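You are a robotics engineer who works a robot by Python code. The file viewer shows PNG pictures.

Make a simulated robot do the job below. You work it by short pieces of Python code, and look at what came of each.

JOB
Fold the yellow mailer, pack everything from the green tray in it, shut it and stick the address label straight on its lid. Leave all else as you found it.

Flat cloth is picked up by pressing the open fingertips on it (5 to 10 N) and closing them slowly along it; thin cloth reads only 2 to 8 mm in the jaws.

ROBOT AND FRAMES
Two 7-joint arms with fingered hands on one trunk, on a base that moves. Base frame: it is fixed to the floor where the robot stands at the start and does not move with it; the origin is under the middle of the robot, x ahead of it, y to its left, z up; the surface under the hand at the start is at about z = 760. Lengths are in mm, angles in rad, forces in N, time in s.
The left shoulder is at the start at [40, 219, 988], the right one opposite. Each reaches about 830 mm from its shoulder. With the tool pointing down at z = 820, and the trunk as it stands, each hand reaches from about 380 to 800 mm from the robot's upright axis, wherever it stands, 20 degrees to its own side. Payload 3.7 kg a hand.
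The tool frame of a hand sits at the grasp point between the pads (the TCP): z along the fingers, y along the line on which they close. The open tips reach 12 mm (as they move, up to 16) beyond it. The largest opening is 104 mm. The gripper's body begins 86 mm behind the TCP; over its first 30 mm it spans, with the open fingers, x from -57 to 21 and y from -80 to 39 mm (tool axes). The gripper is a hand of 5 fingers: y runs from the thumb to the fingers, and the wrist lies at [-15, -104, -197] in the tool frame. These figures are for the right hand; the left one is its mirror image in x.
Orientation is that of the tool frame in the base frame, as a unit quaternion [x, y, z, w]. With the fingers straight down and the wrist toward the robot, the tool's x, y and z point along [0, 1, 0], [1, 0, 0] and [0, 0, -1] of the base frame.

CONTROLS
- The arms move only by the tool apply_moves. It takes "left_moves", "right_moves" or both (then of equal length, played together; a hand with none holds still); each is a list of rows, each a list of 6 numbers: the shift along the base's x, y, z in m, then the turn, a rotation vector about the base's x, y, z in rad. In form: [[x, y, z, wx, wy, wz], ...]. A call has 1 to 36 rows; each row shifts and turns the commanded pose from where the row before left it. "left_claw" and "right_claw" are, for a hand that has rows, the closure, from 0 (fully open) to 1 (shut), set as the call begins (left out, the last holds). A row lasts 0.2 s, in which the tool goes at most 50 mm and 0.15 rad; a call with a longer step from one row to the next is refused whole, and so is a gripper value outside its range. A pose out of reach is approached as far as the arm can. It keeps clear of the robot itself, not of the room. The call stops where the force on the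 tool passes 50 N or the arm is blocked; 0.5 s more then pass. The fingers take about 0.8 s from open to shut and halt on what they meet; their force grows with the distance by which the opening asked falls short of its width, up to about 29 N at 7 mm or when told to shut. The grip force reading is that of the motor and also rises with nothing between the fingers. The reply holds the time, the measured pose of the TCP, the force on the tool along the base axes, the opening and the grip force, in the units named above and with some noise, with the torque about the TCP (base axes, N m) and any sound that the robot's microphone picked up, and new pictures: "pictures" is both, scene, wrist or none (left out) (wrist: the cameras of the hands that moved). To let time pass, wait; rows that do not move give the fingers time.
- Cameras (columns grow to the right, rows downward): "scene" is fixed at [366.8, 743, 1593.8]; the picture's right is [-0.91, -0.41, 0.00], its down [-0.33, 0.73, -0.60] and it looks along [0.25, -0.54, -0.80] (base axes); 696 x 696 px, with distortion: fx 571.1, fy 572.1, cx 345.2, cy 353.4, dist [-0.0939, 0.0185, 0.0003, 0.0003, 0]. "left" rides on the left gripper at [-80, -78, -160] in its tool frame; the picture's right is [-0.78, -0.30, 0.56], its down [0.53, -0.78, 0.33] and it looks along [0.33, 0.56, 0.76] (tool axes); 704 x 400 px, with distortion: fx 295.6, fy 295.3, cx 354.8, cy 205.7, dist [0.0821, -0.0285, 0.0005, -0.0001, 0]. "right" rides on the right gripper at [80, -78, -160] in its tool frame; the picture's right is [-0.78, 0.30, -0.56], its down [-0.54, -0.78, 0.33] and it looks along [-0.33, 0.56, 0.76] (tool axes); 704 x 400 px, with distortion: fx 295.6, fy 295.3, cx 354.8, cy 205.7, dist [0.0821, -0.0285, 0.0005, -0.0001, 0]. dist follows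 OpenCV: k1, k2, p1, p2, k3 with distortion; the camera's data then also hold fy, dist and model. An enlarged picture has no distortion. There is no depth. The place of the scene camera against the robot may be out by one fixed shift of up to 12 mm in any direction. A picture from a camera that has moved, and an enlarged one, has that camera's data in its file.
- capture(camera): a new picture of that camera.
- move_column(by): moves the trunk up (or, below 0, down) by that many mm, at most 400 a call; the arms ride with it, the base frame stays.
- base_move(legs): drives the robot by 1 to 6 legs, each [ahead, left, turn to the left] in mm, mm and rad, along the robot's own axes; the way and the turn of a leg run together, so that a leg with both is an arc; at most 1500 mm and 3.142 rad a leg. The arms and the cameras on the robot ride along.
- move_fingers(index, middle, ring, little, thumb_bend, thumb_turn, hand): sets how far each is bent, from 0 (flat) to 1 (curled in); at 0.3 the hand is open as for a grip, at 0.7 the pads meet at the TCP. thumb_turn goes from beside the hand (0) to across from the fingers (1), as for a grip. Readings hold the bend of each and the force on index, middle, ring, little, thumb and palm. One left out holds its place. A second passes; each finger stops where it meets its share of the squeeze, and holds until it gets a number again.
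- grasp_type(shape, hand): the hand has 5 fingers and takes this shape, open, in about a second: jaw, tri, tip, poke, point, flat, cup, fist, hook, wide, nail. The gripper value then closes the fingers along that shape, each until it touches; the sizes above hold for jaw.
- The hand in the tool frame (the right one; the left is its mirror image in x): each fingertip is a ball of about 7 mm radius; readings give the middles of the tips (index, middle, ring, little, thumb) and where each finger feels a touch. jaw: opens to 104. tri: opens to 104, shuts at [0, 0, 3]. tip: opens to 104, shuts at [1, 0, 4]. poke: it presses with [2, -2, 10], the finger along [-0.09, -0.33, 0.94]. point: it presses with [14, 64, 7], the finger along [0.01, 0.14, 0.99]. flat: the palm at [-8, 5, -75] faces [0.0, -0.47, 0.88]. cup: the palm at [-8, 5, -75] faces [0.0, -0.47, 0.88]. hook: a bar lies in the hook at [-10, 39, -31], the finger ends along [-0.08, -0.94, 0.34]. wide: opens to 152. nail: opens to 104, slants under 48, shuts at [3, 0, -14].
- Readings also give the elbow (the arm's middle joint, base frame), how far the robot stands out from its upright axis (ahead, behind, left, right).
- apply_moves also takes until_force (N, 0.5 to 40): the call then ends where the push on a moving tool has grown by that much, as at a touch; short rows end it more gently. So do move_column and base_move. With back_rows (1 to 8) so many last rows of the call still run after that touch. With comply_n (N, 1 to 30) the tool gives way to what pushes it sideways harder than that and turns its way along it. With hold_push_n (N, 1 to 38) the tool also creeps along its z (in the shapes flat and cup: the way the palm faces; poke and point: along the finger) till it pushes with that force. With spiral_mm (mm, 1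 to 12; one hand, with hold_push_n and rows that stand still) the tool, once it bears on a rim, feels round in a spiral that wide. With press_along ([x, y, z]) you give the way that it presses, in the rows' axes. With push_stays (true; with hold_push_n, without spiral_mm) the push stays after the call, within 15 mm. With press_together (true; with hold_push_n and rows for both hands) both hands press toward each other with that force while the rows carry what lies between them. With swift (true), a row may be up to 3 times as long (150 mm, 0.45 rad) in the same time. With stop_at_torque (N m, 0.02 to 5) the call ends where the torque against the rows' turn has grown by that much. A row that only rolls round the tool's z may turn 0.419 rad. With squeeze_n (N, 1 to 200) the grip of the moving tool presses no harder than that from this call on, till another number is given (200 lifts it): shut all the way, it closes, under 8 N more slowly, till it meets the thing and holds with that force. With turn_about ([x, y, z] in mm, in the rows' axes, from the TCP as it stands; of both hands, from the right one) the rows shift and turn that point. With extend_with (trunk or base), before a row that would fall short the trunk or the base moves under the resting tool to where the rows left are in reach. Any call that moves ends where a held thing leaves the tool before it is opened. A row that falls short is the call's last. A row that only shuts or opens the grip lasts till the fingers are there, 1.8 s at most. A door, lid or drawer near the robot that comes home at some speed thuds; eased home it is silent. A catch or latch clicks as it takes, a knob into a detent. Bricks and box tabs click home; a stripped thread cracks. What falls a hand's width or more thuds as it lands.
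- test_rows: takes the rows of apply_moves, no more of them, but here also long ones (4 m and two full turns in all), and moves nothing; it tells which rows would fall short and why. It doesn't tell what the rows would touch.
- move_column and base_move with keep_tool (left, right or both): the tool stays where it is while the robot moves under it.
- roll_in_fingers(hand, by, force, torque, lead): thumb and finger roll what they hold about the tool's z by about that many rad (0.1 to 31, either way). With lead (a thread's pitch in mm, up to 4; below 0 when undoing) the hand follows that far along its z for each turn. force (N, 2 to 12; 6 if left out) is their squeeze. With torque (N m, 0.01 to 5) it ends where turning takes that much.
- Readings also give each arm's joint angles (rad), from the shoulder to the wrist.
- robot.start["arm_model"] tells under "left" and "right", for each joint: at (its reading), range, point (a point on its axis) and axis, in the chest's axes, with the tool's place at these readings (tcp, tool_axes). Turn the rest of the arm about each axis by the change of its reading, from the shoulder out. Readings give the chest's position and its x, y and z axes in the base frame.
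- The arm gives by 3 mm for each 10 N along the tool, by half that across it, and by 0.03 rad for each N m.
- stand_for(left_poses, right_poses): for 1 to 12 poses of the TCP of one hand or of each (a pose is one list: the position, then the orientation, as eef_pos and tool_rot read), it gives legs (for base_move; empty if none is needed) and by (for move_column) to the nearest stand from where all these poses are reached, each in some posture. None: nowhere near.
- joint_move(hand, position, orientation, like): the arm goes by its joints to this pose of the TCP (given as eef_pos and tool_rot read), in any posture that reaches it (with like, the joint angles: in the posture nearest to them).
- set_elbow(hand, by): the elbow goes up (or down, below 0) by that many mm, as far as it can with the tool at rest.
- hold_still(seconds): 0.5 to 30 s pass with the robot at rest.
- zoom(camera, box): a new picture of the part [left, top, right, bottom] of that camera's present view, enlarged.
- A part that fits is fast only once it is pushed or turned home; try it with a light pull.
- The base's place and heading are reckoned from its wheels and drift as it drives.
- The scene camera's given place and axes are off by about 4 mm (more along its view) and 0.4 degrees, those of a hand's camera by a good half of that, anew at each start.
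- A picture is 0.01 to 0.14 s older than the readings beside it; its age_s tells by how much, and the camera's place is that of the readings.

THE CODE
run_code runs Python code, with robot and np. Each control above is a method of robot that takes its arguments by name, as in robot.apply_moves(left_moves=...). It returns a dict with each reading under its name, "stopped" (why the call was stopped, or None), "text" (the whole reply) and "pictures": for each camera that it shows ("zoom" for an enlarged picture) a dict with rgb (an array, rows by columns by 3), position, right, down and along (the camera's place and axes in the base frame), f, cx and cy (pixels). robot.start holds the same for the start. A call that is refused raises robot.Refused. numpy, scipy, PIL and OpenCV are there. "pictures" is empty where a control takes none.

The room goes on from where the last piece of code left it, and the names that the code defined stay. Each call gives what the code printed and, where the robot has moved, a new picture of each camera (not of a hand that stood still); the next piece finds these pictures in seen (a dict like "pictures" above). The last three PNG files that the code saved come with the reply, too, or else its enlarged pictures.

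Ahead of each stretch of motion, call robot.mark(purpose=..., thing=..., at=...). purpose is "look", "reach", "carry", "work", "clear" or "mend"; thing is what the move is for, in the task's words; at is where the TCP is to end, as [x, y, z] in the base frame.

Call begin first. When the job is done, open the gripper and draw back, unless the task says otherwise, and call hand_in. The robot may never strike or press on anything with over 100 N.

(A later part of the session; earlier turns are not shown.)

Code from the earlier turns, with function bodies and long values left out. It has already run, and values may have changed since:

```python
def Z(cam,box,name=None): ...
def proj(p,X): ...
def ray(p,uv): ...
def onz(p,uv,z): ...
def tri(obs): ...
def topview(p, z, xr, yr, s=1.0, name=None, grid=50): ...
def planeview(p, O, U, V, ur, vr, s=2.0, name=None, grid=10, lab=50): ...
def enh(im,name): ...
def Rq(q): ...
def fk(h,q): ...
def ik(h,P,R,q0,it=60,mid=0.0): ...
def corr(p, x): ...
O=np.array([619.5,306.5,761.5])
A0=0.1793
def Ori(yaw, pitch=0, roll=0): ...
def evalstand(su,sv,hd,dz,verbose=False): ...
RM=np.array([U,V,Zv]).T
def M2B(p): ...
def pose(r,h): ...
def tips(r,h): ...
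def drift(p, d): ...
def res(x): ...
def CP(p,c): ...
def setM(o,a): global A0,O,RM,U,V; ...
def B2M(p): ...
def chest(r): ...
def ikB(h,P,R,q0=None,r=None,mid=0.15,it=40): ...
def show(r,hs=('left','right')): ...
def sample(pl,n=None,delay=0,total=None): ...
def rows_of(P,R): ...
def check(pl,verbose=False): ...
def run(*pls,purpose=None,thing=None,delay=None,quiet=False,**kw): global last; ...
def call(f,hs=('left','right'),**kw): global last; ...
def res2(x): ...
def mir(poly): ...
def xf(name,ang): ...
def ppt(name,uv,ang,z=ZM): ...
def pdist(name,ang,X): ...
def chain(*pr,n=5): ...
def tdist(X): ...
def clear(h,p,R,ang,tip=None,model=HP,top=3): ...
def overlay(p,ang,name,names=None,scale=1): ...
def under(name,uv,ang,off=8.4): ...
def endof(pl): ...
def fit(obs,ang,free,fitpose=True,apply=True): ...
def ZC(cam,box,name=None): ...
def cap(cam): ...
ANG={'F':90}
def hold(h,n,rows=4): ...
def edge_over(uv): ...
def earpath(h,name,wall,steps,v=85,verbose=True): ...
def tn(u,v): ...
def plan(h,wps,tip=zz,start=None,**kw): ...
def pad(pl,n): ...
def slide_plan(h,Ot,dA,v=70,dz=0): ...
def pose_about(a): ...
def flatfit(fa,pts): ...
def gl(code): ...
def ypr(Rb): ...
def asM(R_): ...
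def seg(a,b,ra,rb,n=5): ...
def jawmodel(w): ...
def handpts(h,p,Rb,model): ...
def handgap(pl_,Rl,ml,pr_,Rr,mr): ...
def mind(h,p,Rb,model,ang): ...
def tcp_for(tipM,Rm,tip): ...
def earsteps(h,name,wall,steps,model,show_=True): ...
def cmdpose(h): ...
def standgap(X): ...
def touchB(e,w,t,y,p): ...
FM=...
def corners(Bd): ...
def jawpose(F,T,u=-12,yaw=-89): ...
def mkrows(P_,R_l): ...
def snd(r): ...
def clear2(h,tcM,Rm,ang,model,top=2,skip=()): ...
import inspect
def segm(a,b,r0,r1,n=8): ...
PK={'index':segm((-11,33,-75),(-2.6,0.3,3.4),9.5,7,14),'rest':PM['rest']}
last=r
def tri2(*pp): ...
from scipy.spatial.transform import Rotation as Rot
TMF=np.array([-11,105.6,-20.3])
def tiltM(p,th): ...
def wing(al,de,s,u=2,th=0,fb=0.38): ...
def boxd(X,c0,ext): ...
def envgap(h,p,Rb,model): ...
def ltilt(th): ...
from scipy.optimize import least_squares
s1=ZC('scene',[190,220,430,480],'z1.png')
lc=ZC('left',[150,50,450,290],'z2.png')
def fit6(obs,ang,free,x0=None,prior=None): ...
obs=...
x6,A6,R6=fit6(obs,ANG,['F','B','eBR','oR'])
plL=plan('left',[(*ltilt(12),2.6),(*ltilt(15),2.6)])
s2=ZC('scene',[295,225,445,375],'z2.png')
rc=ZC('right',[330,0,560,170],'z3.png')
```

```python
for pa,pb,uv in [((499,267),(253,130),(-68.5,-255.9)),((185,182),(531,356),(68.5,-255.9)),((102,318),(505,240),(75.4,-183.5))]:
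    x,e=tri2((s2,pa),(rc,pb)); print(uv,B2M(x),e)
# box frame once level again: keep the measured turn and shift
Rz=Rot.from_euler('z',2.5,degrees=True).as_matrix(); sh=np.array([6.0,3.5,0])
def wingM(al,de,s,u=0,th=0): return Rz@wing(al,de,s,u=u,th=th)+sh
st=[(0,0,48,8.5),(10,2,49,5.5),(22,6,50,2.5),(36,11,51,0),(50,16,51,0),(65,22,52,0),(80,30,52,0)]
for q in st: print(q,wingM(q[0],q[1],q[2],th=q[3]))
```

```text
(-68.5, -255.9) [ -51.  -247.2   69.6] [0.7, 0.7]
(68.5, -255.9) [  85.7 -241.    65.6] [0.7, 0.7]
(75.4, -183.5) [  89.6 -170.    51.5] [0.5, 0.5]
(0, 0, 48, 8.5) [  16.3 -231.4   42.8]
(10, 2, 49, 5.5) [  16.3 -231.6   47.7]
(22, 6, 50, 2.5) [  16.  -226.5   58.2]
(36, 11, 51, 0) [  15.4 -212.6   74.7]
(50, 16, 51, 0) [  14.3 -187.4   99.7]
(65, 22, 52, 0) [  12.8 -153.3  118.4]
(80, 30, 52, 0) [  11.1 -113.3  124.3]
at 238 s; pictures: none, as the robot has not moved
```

```python
wpsB=[((6,-244,35),Ori(83,-6,0),70),((10,-229,44),Ori(84,-5,0),50),((12,-224,62),Ori(85,-3,0),55),((13,-211,78),Ori(86,-1,0),70),((13,-187,100),Ori(88,2,0),90),((12,-153,118.5),Ori(90,5,0),100),((10,-113,124.3),Ori(91,8,0),90)]
plR=plan('right',wpsB,tip=TMF,spline=True)
check(plR)
P,Rr=sample(plR)
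A_=dict(ANG); A_['oR']=80;A_['bR']=11;A_['iR']=19
for p_,R_ in zip(P,Rr):
    Rb=R_.as_matrix()
    print(B2M(p_+Rb@TMF), mind('right',p_,Rb,FM,A_), envgap('right',p_,Rb,FM))
pe,Re=ltilt(0.5)
plL=plan('left',[(*ltilt(8),6),(pe+np.array([0,0,-4.]),Re,7)])
check(plL); print(len(sample(plL)[0]))
r=run(plR,plL,delay={'left':2},purpose='work',thing='right wing of the mailer (raise it)')
print(snd(r))
s1=ZC('scene',[190,220,430,480],'z1.png')
```

```text
right rows 14 margin 0.63 err 0.0 elbow z 972
every row is in reach
right fingertips at the last pose, as now bent (base frame): [[613.0, 147.0, 887.0], [635.0, 159.0, 886.0], [658.0, 150.0, 890.0], [681.0, 127.0, 900.0], [585.0, 104.0, 906.0]]
[   2.7 -267.8   30.4] f/z0 19 f/oR 141 f/bR 142 table 18 tray 31 items 35 disp 26 label 30 stand 94
[   4.  -256.    32.2] f/z0 20 f/oR 130 f/bR 130 table 20 tray 35 items 35 disp 33 label 39 stand 97
[   6.1 -243.8   35.1] f/z0 23 f/oR 117 f/bR 118 table 23 tray 43 items 37 disp 42 label 49 stand 101
[   8.1 -235.2   38.5] f/z0 27 f/oR 109 f/bR 109 table 26 tray 47 items 40 disp 49 label 56 stand 103
[  10.2 -228.6   44.7] f/z0 33 f/bR 101 f/oR 101 table 32 tray 53 items 47 disp 56 label 64 stand 106
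[  11.5 -225.8   54.6] f/z0 42 f/bR 98 f/oR 98 table 42 tray 62 items 55 disp 63 label 70 stand 110
[  12.2 -222.6   64.9] f/z0 53 f/bR 95 f/oR 95 table 52 tray 72 items 64 disp 71 label 78 stand 115
[  12.9 -214.2   75. ] f/z0 62 f/bR 87 f/oR 87 table 62 tray 82 items 74 disp 81 label 88 stand 121
[  13.2 -203.1   85.5] f/z0 73 f/dR 74 f/iR 76 table 72 tray 93 items 85 disp 90 label 97 stand 128
[  13.1 -190.7   97. ] f/dR 60 f/bR 65 f/iR 65 table 84 tray 105 items 98 disp 99 label 107 stand 137
[  12.7 -176.   107.8] f/dR 47 f/iR 54 f/bR 54 table 94 tray 119 items 111 disp 109 label 117 stand 146
[  12.2 -159.2  116.3] f/dR 34 f/iR 41 f/bR 44 table 103 tray 131 items 124 disp 119 label 127 stand 152
[  11.5 -142.4  121.1] f/dR 21 f/iR 26 f/bR 37 table 107 tray 141 items 134 disp 126 label 134 stand 155
[  10.7 -125.6  123.4] f/iR 11 f/dR 15 f/bR 34 table 109 tray 149 items 142 disp 131 label 140 stand 157
[  10.  -113.   124.3] f/iR -1 f/dR 15 f/bR 35 table 110 tray 153 items 147 disp 136 label 145 stand 158
left rows 6 margin 0.25 err 0.0 elbow z 872
every row is in reach
left fingertips at the last pose, as now bent (base frame): [[581.0, 377.0, 784.0], [595.0, 377.0, 777.0], [610.0, 378.0, 770.0], [630.0, 375.0, 774.0], [582.0, 396.0, 785.0]]
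7
t 241.7 stopped None
right tcpM [  -1.3 -213.6   89.7] F(M) [ 0.1 -0.8 -0.1] w 0.1 ff [0.0, 0.5, 0.1, 0.1, 0.0, 0.1] q [1.681, 1.246, -1.539, 1.78, 2.262, -1.218, -0.984] idxM [ -15.4 -122.2  126.1]
left tcpM [-37.3 122.2  25.2] F(M) [-2.4  2.  13.5] w 12.3 ff [15.9, 4.0, 2.8, 1.7, 22.5, 13.0] q [1.22, 0.482, -1.087, 1.203, 2.121, -1.705, -0.822] idxM [-43.4 106.   26.4]
>> left joints allow a turn about the tool's z of: [0.524, -3.665]
>> right joints allow a turn about the tool's z of: [3.491, -2.269]
[]
at 242 s; pictures: scene, right, left, z1.png
```

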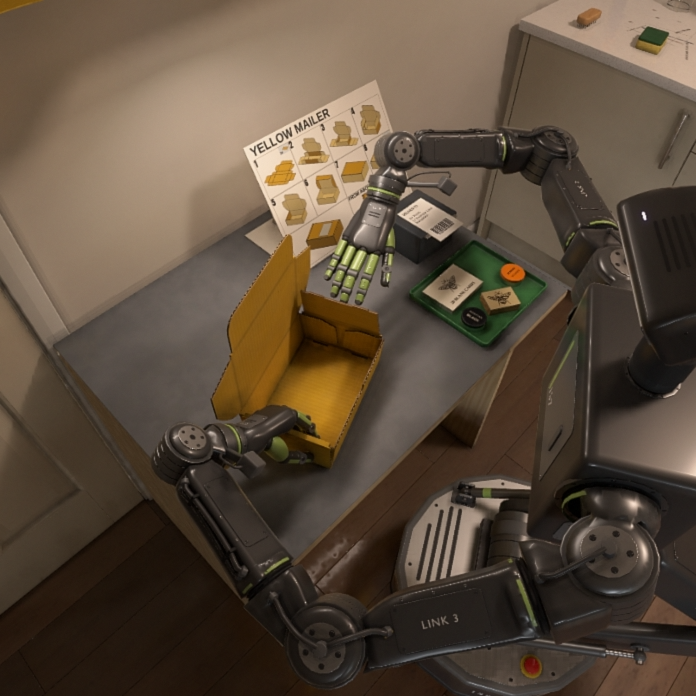

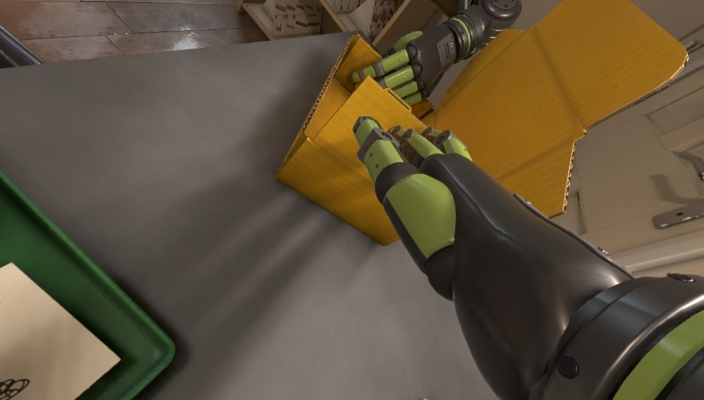

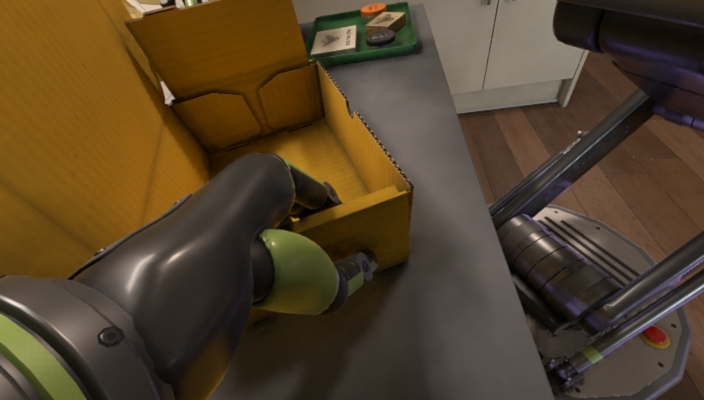

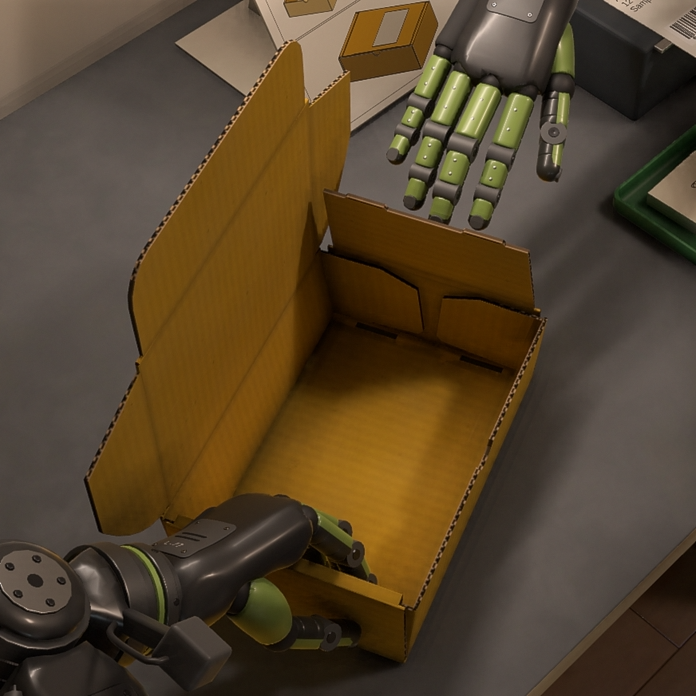

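```python
lab_s=ZC('scene',[370,175,480,285],'z3.png')
s2=ZC('scene',[285,270,405,390],'z1.png')
rc=ZC('right',[250,20,470,200],'z2.png')
```

```text
at 242 s; pictures: z3.png, z1.png, z2.png
```

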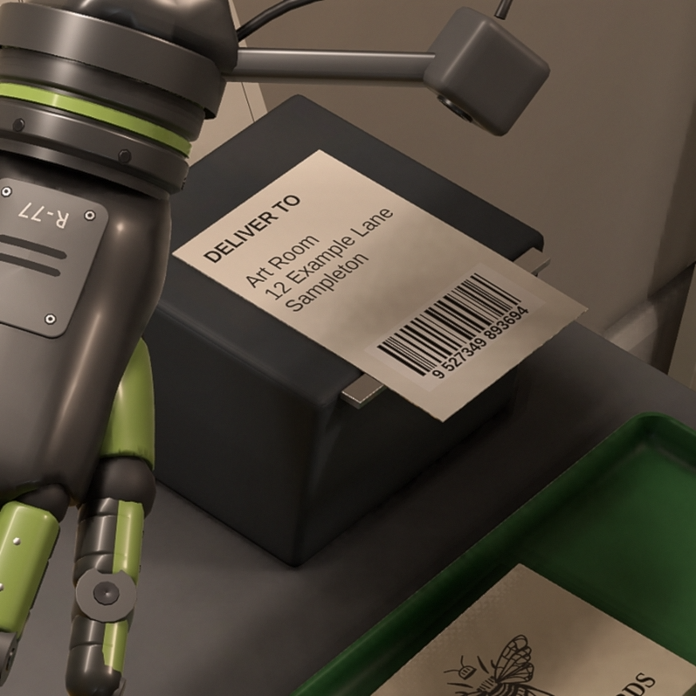

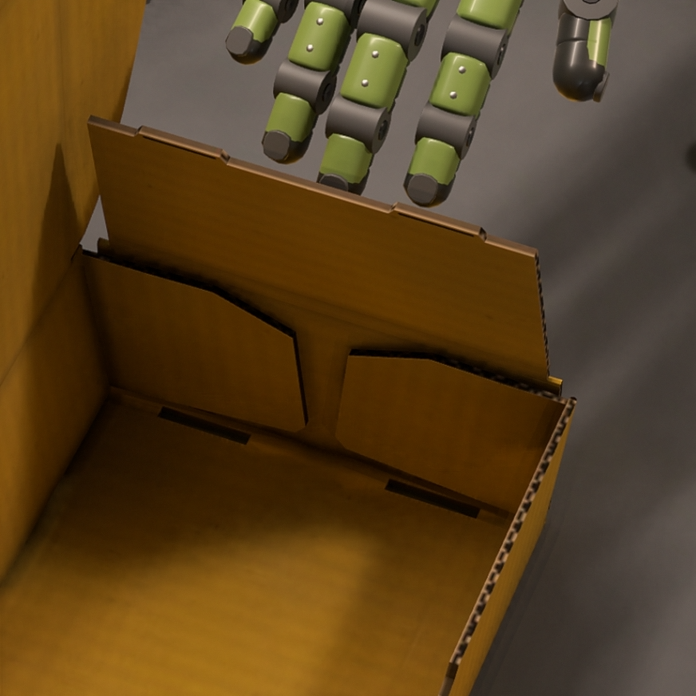

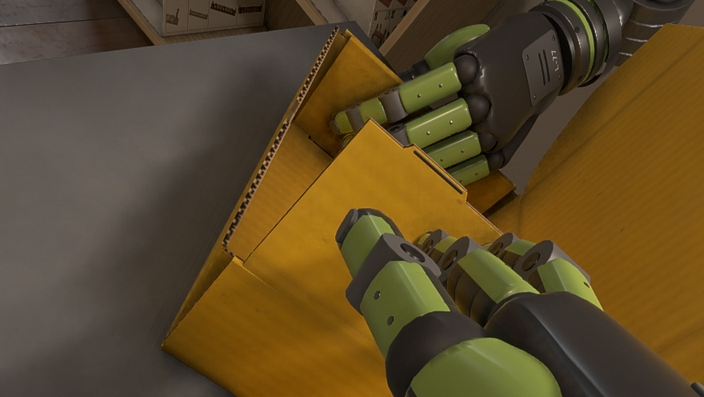

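```python
ANG['oR']=88;ANG['bR']=3;ANG['iR']=8
obs=[(s1,'oL',(-75.4,115.1),-2.6,(403,662)),
(s1,'F',(-142,112.4),-1.3,(411,612)),
(s2,'F',(-142,-112.4),-1.3,(572,400)),
(s2,'iR',(68.5,-255.9),-1.3,(90,119)),
(s2,'iR',(-68.5,-255.9),-1.3,(536,253)),
(s2,'oR',(-75.4,-183.5),-1.3,(560,381)),
(s2,'B',(142.3,-112.4),-1.3,(80,250)),
(s2,'base',(-39.1,-108.75),0,(432,498)),
(s2,'base',(39.1,-108.75),0,(205,425)),
(s1,'lid',(286.6,105.1),-1.3,(138,361)),
(s1,'lid',(286.6,-105.1),-1.3,(309,104)),
(s1,'dL',(260,163.4),-1.3,(86,479)),
(s1,'dR',(260,-163.4),-1.3,(348,72)),
(rc,'iR',(-68.5,-255.9),-1.3,(371,119)),
(rc,'oR',(-75.4,-183.5),-2.6,(235,258)),
(rc,'oR',(-75.4,-115.1),-2.6,(162,348)),
(rc,'F',(-142,-112.4),-1.3,(225,243)),
(rc,'F',(-142,112.4),-1.3,(337,26)),
]
x6,A6,R6=fit6(obs,ANG,['F','B','lid','oR','iR','dL','dR'])
r_=fit(obs,ANG,['F','B','lid','oR','iR','dL','dR'],True,True)
print(O,np.degrees(A0),{k:round(v,1) for k,v in ANG.items()})
pR,RR=pose(last,'right'); print(B2M(pR),ypr(RR),[B2M(pR+RR@np.array(t)) for t in last['right_fingertips']])
```

```text
shift [ 7.2  4.4 -0.9] rot deg [0.1 0.2 2.8] {'F': np.float64(84.2), 'B': np.float64(85.2), 'lid': np.float64(7.4), 'oR': np.float64(88.8), 'iR': np.float64(9.6), 'dL': np.float64(-1.4), 'dR': np.float64(-0.9)} res [-0.   0.7  0.9 -1.8  0.3  0.4 -0.7 -0.4 -0.5 -0.2 -0.   0.7  0.2 -1.   0.   0.6 -0.1  0.5 -0.4  2.4  0.3 -1.8 -0.3  0.8  0.2 -0.8 -0.1 -0.2 -0.5  0.9 -0.3
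 -0.3 -0.3  0.6  1.3 -0.2]
shift(M) [7.2 4.7 0. ] turn deg 2.79 {'F': 84.3, 'B': 85.5, 'lid': 7.0, 'oR': 88.3, 'iR': 10.8, 'dL': -1.6, 'dR': -0.8} res mm [-0.1  0.8  1.  -1.6  0.4  0.1 -0.7 -0.7 -0.3 -0.2  0.3  0.   0.3 -1.4 -0.1  0.2 -0.3 -0.  -0.4  2.5  0.2 -2.2 -0.4  1.   0.4 -1.3  0.2 -1.2 -0.2  0.5  0.2
 -0.9  0.2 -0.1  1.4 -1. ]
[633.4 276.  762.6] 2.9176026892587053 {'F': 84.3, 'eFL': 90, 'B': 85.5, 'lid': 7.0, 'eBL': 90, 'dL': -1.6, 'oL': 90.3, 'bL': 85, 'iL': 95, 'eFR': 85.2, 'eBR': 85.6, 'oR': 88.3, 'bR': 3, 'iR': 10.8, 'dR': -0.8, 'tuck': 0}
[ -19.1 -217.7   89.7] [88.3  7.7 -0.4] [array([ -28.8, -125.6,  126.1]), array([  -6.4, -113.3,  130.5]), array([  15.8, -124.6,  126.3]), array([  37.1, -148.7,  137.2]), array([ -59.1, -167.3,  143.4])]
at 242 s; pictures: none, as the robot has not moved
```

```python
robot.mark(purpose='work',thing='right wing of the mailer (roll the inner wall over the ears)',at=np.round(M2B((-8,-135,60)),1).tolist())
r=call('grasp_type',hs=('right',),shape='jaw',hand='right')
print(r['right_fingertips'])
s2=ZC('scene',[285,240,425,380],'z1.png')
rc=ZC('right',[200,20,470,300],'z2.png')
```

```text
t 242.7 stopped None
right tcpM [ -19.1 -218.2   89.5] F(M) [-0.  -0.1  1.1] w 100.1 ff [0.0, 0.5, 0.0, 0.0, 0.1, 0.0] q [1.679, 1.248, -1.539, 1.78, 2.262, -1.218, -0.986] idxM [ -22.9 -158.1   94.8]
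[[5.6, 60.1, 2.8], [-10.7, 60.2, 3.7], [-27.8, 62.8, -1.5], [-43.8, 60.2, -20.7], [9.2, -53.1, 4.2]]
at 243 s; pictures: scene, right, z1.png, z2.png
```

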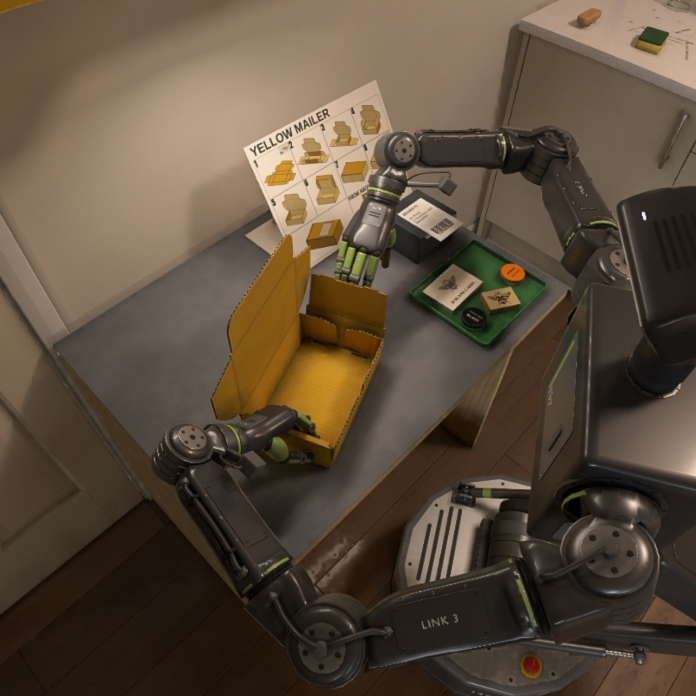

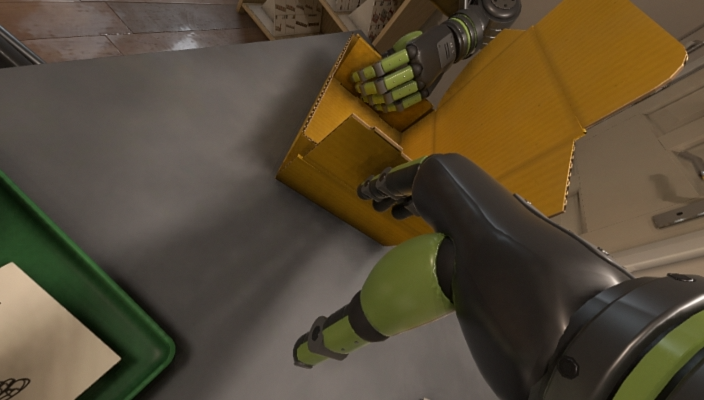

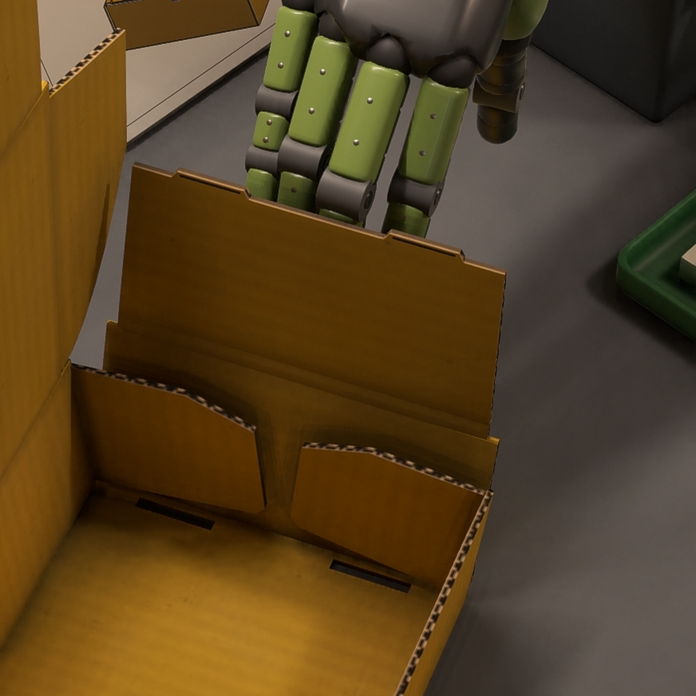

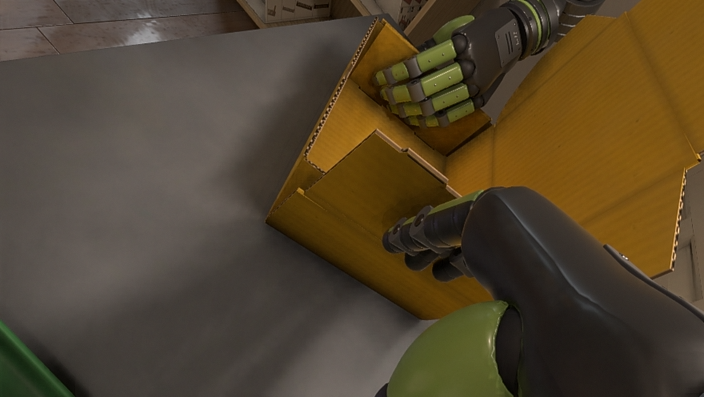

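```python
def Fpt(al,de,s,u=-1): return wing(al,de,s,u=u,fb=0.36)
def tipj(w): return np.array([-11,w/2+7.5,3.7])
def thj(w): return np.array([0,-(w/2+7.8),2.5])
w=57
st=[(76,10,41,18,70),(89,20,46,26,70),(90,45,46,32,70),(90,68,46,35,65),(90,90,45,35,55),(90,110,45,33.5,45)]
wpsC=[(Fpt(al,de,s),Ori(90,p,0),sp) for al,de,s,p,sp in st]
plR=plan('right',wpsC,tip=tipj(w),spline=True)
check(plR)
P,Rr=sample(plR)
jm57=jawmodel(w)
for p_,R_ in zip(P,Rr):
    Rb=R_.as_matrix()
    print('F',B2M(p_+Rb@tipj(w)),'T',B2M(p_+Rb@thj(w)), mind('right',p_,Rb,jm57,{**ANG,'oR':90,'bR':35,'iR':55}), envgap('right',p_,Rb,jm57))
```

```text
right rows 13 margin 0.44 err 0.0 elbow z 872
every row is in reach
right fingertips at the last pose, as now bent (base frame): [[620.0, 227.0, 841.0], [636.0, 229.0, 840.0], [654.0, 228.0, 844.0], [670.0, 216.0, 860.0], [626.0, 131.0, 777.0]]
F [  -7.  -182.4   90.8] T [ -20.2 -253.8   82.1] little/dR 43 index/oR 62 index/bR 62 table 76 tray 81 items 90 disp 117 label 132 stand 162
F [  -4.8 -171.9   97.1] T [ -17.4 -242.9   84.8] little/dR 40 index/bR 55 index/oR 55 table 79 tray 89 items 97 disp 127 label 142 stand 158
F [  -2.8 -160.2  103.7] T [ -14.6 -230.6   87.6] little/dR 37 index/bR 49 index/iR 49 table 82 tray 97 items 105 disp 138 label 151 stand 154
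F [  -1.3 -148.2  109.9] T [ -12.5 -217.7   89.9] little/dR 35 middle/bR 44 middle/iR 44 table 84 tray 106 items 114 disp 141 label 149 stand 151
F [  -0.7 -135.8  115.2] T [ -11.7 -204.2   91.7] little/dR 33 middle/iR 41 middle/bR 41 table 86 tray 115 items 122 disp 138 label 146 stand 149
F [  -0.7 -122.8  119. ] T [ -11.7 -189.9   92. ] rest/dR 33 middle/iR 39 middle/bR 39 table 86 tray 124 items 131 disp 134 label 142 stand 148
F [  -1.  -109.3  119.8] T [ -12.  -174.9   89.4] rest/dR 32 little/lid 36 middle/iR 39 table 84 tray 133 items 138 disp 126 label 135 stand 146
F [ -1.  -96.2 116.7] T [ -12.  -159.8   82.4] rest/dR 32 little/lid 34 middle/iR 36 table 77 tray 137 items 141 disp 114 label 124 stand 140
F [ -1.  -84.5 110.3] T [ -12.  -146.2   72.6] thumb/bR 22 thumb/oR 22 thumb/eFR 23 table 67 tray 138 items 137 disp 101 label 112 stand 133
F [ -1.  -75.4 101.6] T [ -12.  -135.8   61.9] thumb/eFR 9 thumb/oR 11 thumb/bR 12 table 56 tray 130 items 122 disp 90 label 102 stand 128
F [ -1.  -69.7  92. ] T [ -12.  -129.7   51.5] thumb/eFR 2 thumb/oR 5 middle/iR 11 table 46 tray 118 items 110 disp 83 label 96 stand 123
F [ -1.  -66.7  81.8] T [ -12.  -126.7   41.3] thumb/eFR -1 middle/iR 1 thumb/oR 2 table 36 tray 109 items 101 disp 78 label 92 stand 119
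F [ -1.  -65.9  73. ] T [ -12.  -126.3   33.3] middle/iR -8 thumb/eFR -1 thumb/oR 2 table 28 tray 103 items 95 disp 75 label 89 stand 117
F [ -1.  -65.8  64.6] T [ -12.  -126.7   25.7] middle/iR -7 thumb/eFR -0 thumb/oR 2 table 20 tray 99 items 89 disp 72 label 87 stand 115
at 243 s; pictures: scene
```

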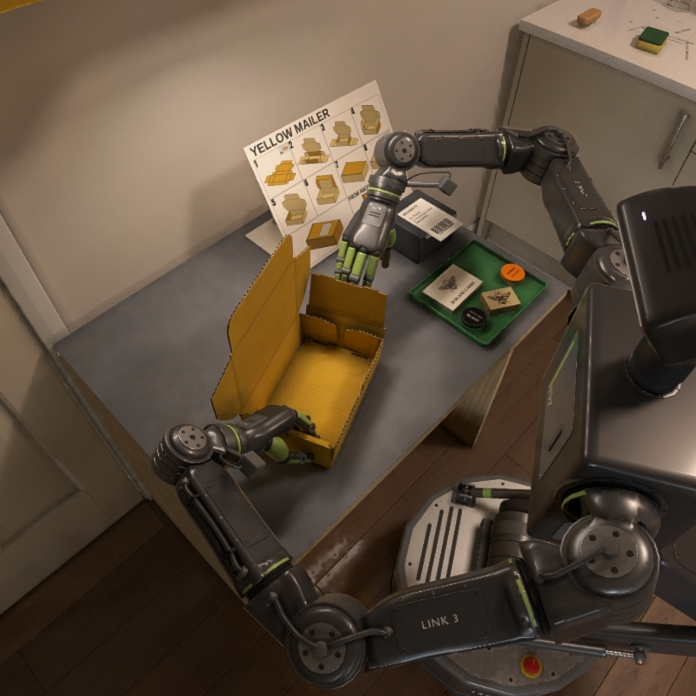

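```python
r=run(plR,purpose='work',thing='right inner wall of the mailer (roll it over the ears)',right_claw=0.45)
print(snd(r), r['right_fingertips'], r['right_touch'] if 'right_touch' in r else '')
s2=ZC('scene',[285,270,405,390],'z1.png')
lc=ZC('left',[150,20,400,170],'z2.png')
rc=ZC('right',[200,120,470,330],'z3.png')
```

```text
t 245.7 stopped None
right tcpM [-12.3 -98.9  49.3] F(M) [-0.5  0.   3.1] w 57.3 ff [1.7, 1.1, 0.1, 0.0, 0.0, 0.0] q [1.239, 1.1, -1.347, 1.772, 2.574, -0.85, -1.325] idxM [-18.8 -66.2  65.8]
>> right joints allow a turn about the tool's z of: [0.524, -2.443]
[] [[6.5, 36.3, 4.6], [-11.1, 36.8, 3.4], [-26.6, 37.0, 0.0], [-42.6, 38.8, -12.6], [-0.2, -38.2, 3.2]] [[6.4, 31.7, 8.1], [-12.6, 34.3, 9.5], None, None, None]
at 246 s; pictures: scene, right, z1.png, z2.png, z3.png
```

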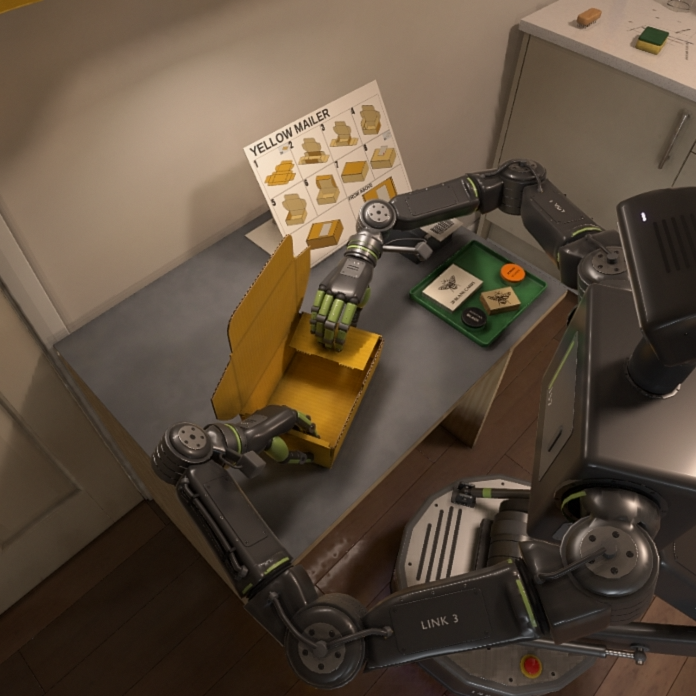

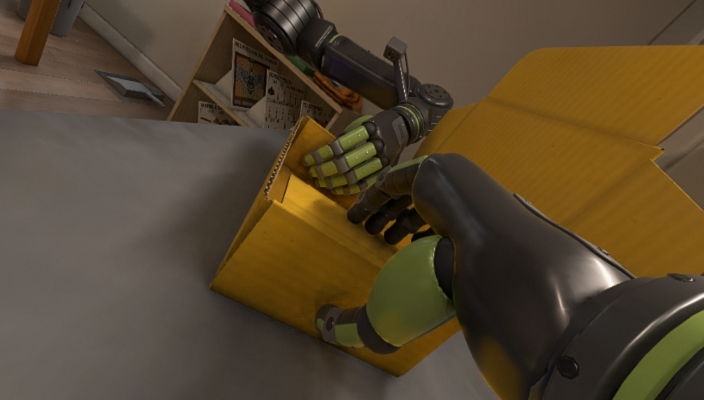

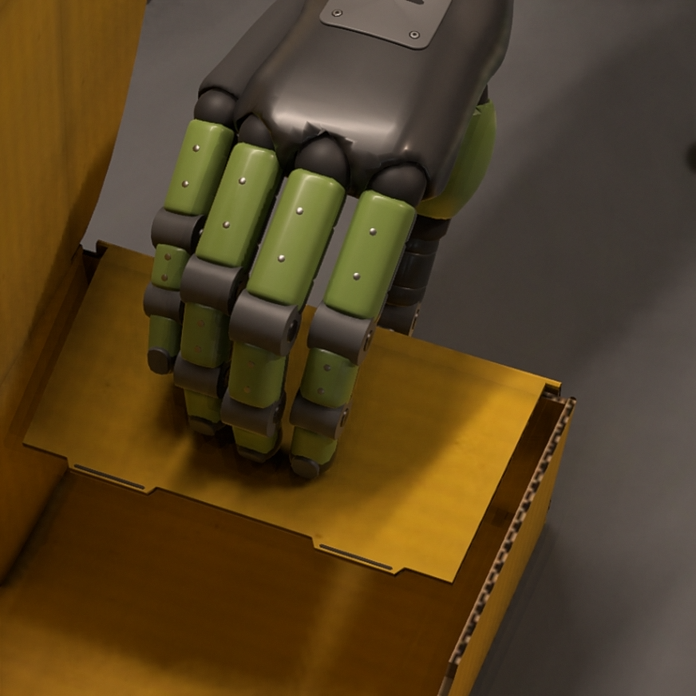

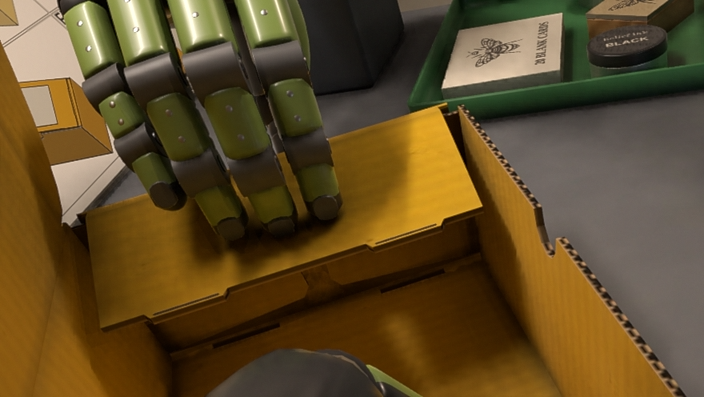

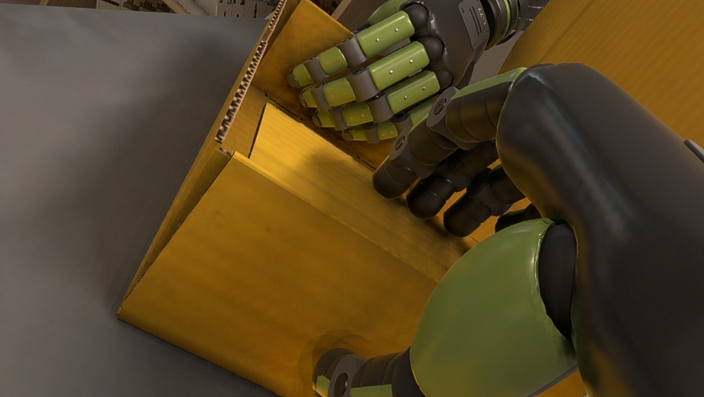

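```python
wpsD=[]
for de,s,tz,sp in [(128,46,23,22),(146,47,22,18),(163,47,22,16),(179,47,22,14)]:
    F=Fpt(90,de,s); T=np.array([-12,-124.4,tz])
    d=F-T; dist=np.hypot(d[1],d[2]); p=np.degrees(np.arctan2(d[2],d[1]))
    Rm=Ori(90,p,0); mid=(F+T)/2; mid[0]=-12
    tc=mid-Rm@np.array([0,0,3.0])
    print(de,F,'w',round(dist-15.3,1),'pitch',round(p,1),tc)
    wpsD.append((tc,Rm,sp))
plR=plan('right',wpsD,spline=True)
check(plR)
r=run(plR,purpose='work',thing='right inner wall of the mailer (roll it down against the ears)',right_claw=1,squeeze_n=14)
print(snd(r), r['right_fingertips'], r['right_touch'] if 'right_touch' in r else '', r['left_ft_force'])
s2=ZC('scene',[285,270,405,390],'z1.png')
lc=ZC('left',[190,60,350,170],'z2.png')
rc=ZC('right',[200,120,470,330],'z3.png')
```

```text
128 [ -1.  -69.   49.9] w 46.3 pitch 25.9 [-12.  -98.   39.2]
146 [ -1.  -76.7  36.8] w 34.6 pitch 17.2 [ -12.  -101.4   32.3]
163 [ -1.  -87.8  28. ] w 21.8 pitch 9.3 [ -12.  -106.6   28. ]
179 [  -1.  -100.    23.1] w 9.1 pitch 2.5 [ -12.  -112.3   25.5]
right rows 9 margin 0.34 err 0.0 elbow z 922
every row is in reach
right fingertips at the last pose, as now bent (base frame): [[619.0, 199.0, 785.0], [636.0, 201.0, 786.0], [652.0, 202.0, 790.0], [668.0, 203.0, 802.0], [630.0, 126.0, 783.0]]
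t 247.6 stopped stopped in row 8 (right hand): the held thing left the tool; the commanded pose is now the measured one
right tcpM [ -11.  -105.2   29. ] F(M) [ 0.7 -0.5  0.6] w 37.0 ff [2.1, 0.3, 0.0, 0.1, 2.5, 0.1] q [1.477, 1.023, -1.508, 1.824, 2.152, -0.93, -0.911] idxM [-17.2 -77.7  31. ]
>> right joints allow a turn about the tool's z of: [3.142, -2.618]
>> stopped in row 8 (right hand): the held thing left the tool; the commanded pose is now the measured one
[] [[5.8, 27.3, 3.9], [-11.4, 28.3, 3.5], [-26.9, 29.4, 0.0], [-43.3, 25.9, -12.2], [0.1, -20.5, 2.1]] [[6.2, 22.9, 5.4], [-10.4, 22.7, 6.5], None, None, [0.1, -15.0, 4.6]] [-1.2, 0.2, 2.3]
at 249 s; pictures: scene, right, z1.png, z2.png, z3.png
```

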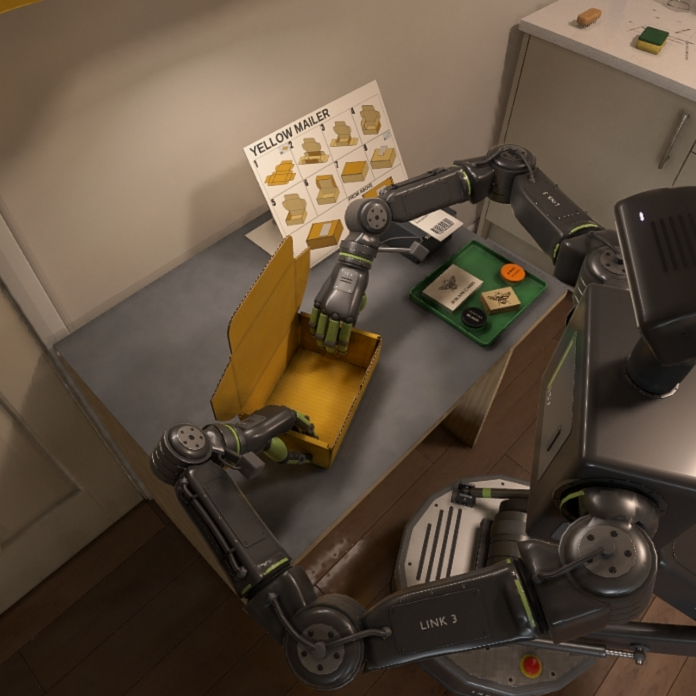

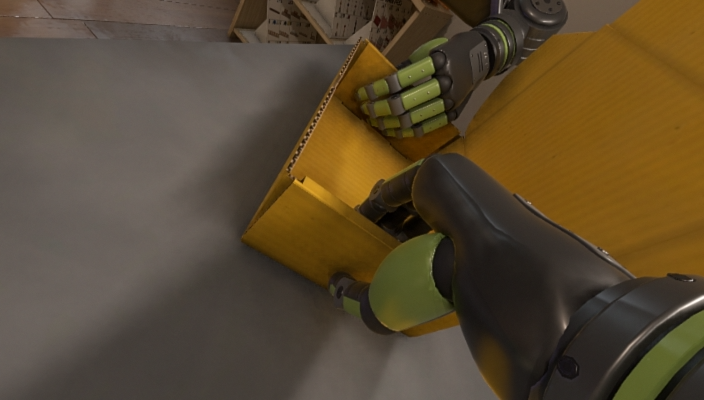

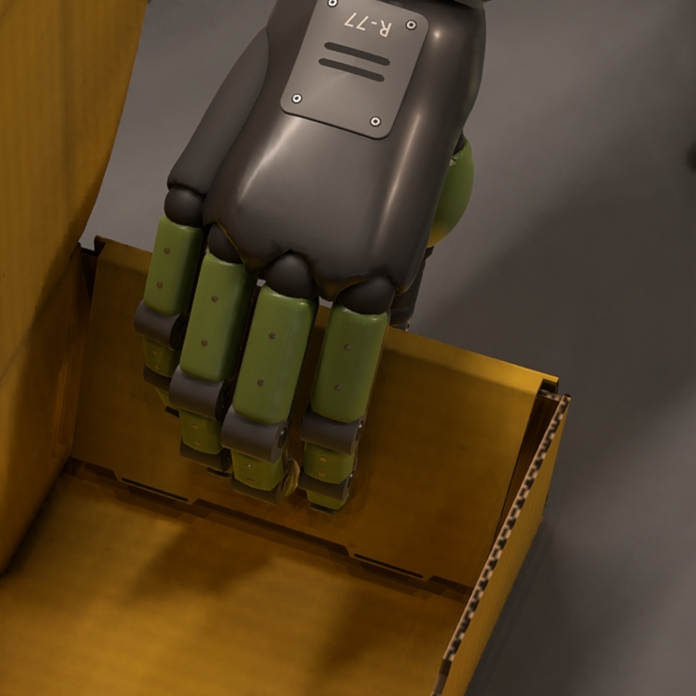

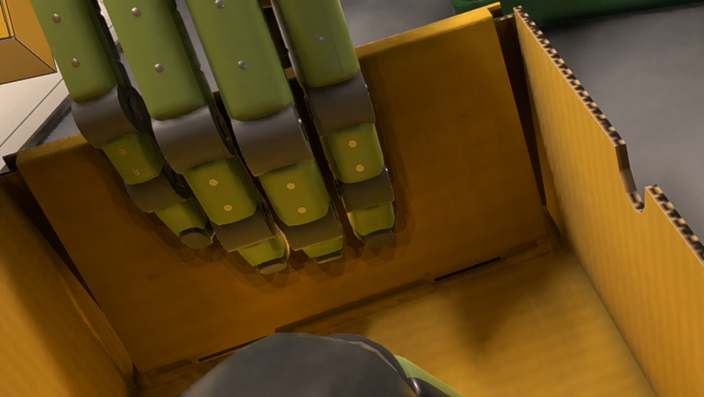

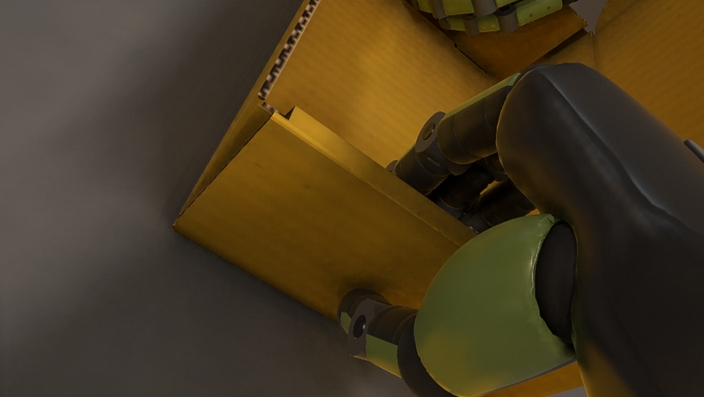

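```python
r=robot.capture(camera='left')
print(r['text'][:2200])
```

```text
taken
at 249 s; pictures: none, as the robot has not moved
```

```python
plR=plan('right',[(wpsD[-1][0],wpsD[-1][1],11)])
check(plR)
r=run(plR,purpose='work',thing='right inner wall of the mailer (press it out against the ears)',right_claw=1,squeeze_n=200)
print(snd(r), r['right_fingertips'], r['right_touch'] if 'right_touch' in r else '', r['left_ft_force'])
s2=ZC('scene',[285,270,405,390],'z1.png')
lc=ZC('left',[190,60,350,170],'z2.png')
rc=ZC('right',[270,150,370,230],'z3.png')
```

```text
right rows 4 margin 0.69 err 0.0 elbow z 960
every row is in reach
right fingertips at the last pose, as now bent (base frame): [[621.0, 182.0, 787.0], [637.0, 184.0, 787.0], [653.0, 187.0, 790.0], [669.0, 187.0, 802.0], [628.0, 149.0, 786.0]]
t 250.2 stopped None
right tcpM [ -10.3 -111.1   28.1] F(M) [2.1 2.2 4.7] w 19.5 ff [14.7, 7.5, 2.4, 0.1, 19.7, 0.0] q [1.566, 0.97, -1.562, 1.834, 2.016, -1.016, -0.744] idxM [-15.4 -93.4  25.9]
>> right joints allow a turn about the tool's z of: [3.142, -2.618]
[] [[5.1, 17.6, 3.1], [-11.0, 18.2, 1.9], [-28.2, 17.2, -0.9], [-41.6, 16.1, -12.1], [-0.5, -12.5, 1.6]] [[4.8, 12.1, 3.6], [-10.6, 13.5, 2.5], [-28.2, 12.0, 1.3], None, [0.0, -8.0, 1.7]] [-0.2, 1.3, 2.2]
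at 253 s; pictures: scene, right, z1.png, z2.png, z3.png
```

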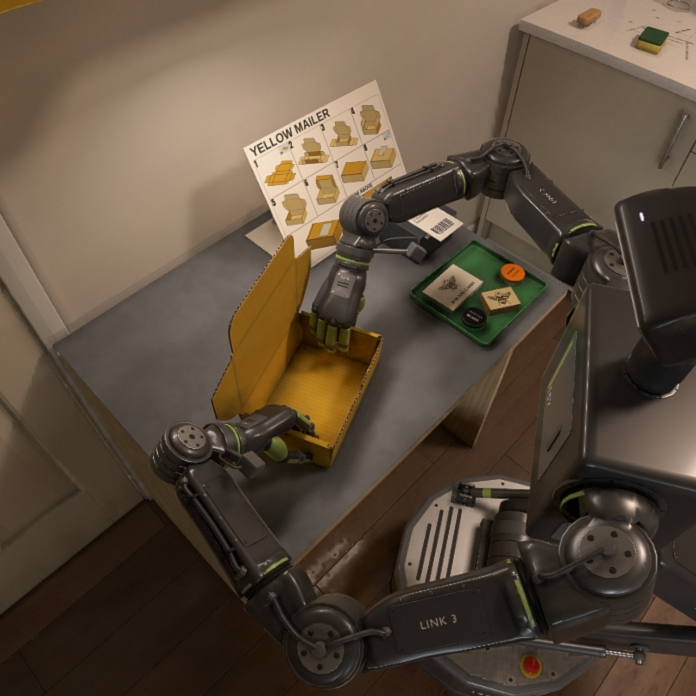

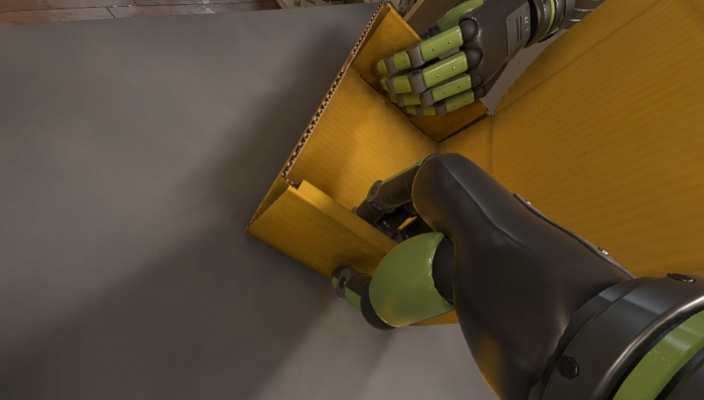

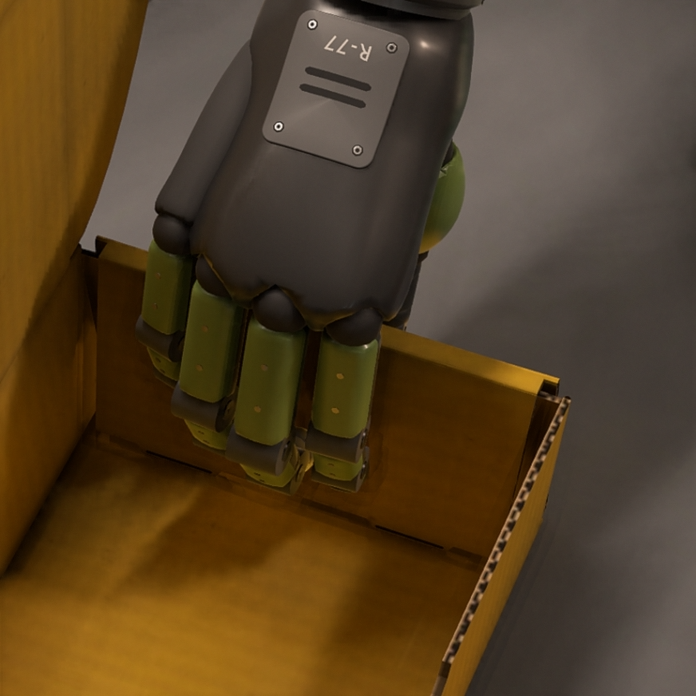

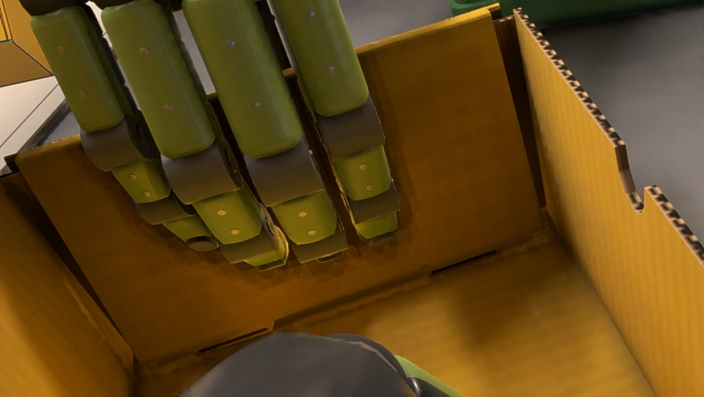

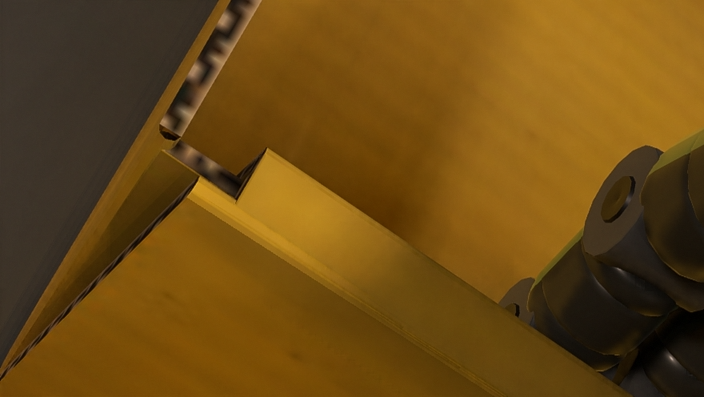

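```python
ANG['oR']=90;ANG['bR']=52;ANG['iR']=113
pcl,Rcl=cmdpose('left'); p0=B2M(pcl); print(p0,ypr(Rcl))
y0=ypr(Rcl)
wpsL=[(p0+np.array([0,-1,4]),Ori(*y0),12),(p0+np.array([-3,-2,45]),Ori(y0[0]+4,y0[1],y0[2]+6),120),((-50,100,105),Ori(-78,14,-12),160),((-55,40,122),Ori(-55,18,-3),190),((-56,-30,118),Ori(-40,19,0),150)]
plL=plan('left',wpsL,spline=True)
check(plL)
P,Rr=sample(plL)
pR,RR=pose(last,'right'); jmR=jawmodel(19); jm45=jawmodel(45)
for p_,R_ in zip(P,Rr):
    Rb=R_.as_matrix()
    print(B2M(p_), mind('left',p_,Rb,jm45,ANG), round(handgap(p_,Rb,jm45,pR,RR,jmR),1))
TKL=np.array([-3.1,1.5,2.5])
for yaw in (-20,-30,-40):
    Rm=Ori(yaw,19,0); tc=tcp_for((-56,-108.5,78),Rm,TKL); print(yaw,round(handgap(M2B(tc),RM@Rm,PK,pR,RR,jmR),1))
```

```text
[-37.9 119.3  24.4] [-98.8  11.3 -28.2]
left rows 14 margin 0.28 err 0.0 elbow z 892
every row is in reach
left fingertips at the last pose, as now bent (base frame): [[590.0, 230.0, 883.0], [598.0, 243.0, 883.0], [605.0, 257.0, 885.0], [614.0, 272.0, 898.0], [575.0, 240.0, 880.0]]
[-37.9 119.3  24.4] rest/iL 3 rest/bL 3 rest/dL 3 128.0
[-37.9 118.7  26.6] rest/dL 3 rest/bL 5 rest/iL 5 127.3
[-37.9 118.1  29.4] rest/dL 2 rest/iL 7 rest/bL 7 126.7
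[-38.2 117.1  44. ] rest/dL 7 index/iL 12 index/eFL 16 127.0
[-40.3 117.6  65.8] index/bL 12 index/iL 12 rest/dL 17 132.7
[-43.1 115.2  80. ] ring/bL 17 ring/iL 17 thumb/oL 21 138.3
[-46.4 109.7  92.8] thumb/bL 20 thumb/oL 20 thumb/eFL 23 140.1
[-49.6 101.4 103.6] thumb/bL 21 thumb/oL 21 thumb/eFL 24 137.6
[-52.3  88.5 112.8] thumb/bL 26 thumb/oL 27 thumb/iL 27 128.8
[-53.9  72.2 118.5] thumb/bL 33 thumb/iL 33 thumb/F 35 115.5
[-54.7  54.5 121.2] thumb/F 36 thumb/bL 43 thumb/iL 43 99.8
[-55.1  35.9 122.1] thumb/F 36 thumb/bL 57 thumb/iL 57 82.9
[-55.5   9.1 121.4] thumb/F 35 little/lid 67 little/tuck 70 57.9
[-55.8 -17.3 119.3] thumb/F 32 little/lid 69 little/tuck 73 33.8
[-56. -30. 118.] thumb/F 31 index/bR 69 index/iR 69 22.6
-20 3.6
-30 -0.9
-40 -4.6
at 254 s; pictures: scene
```

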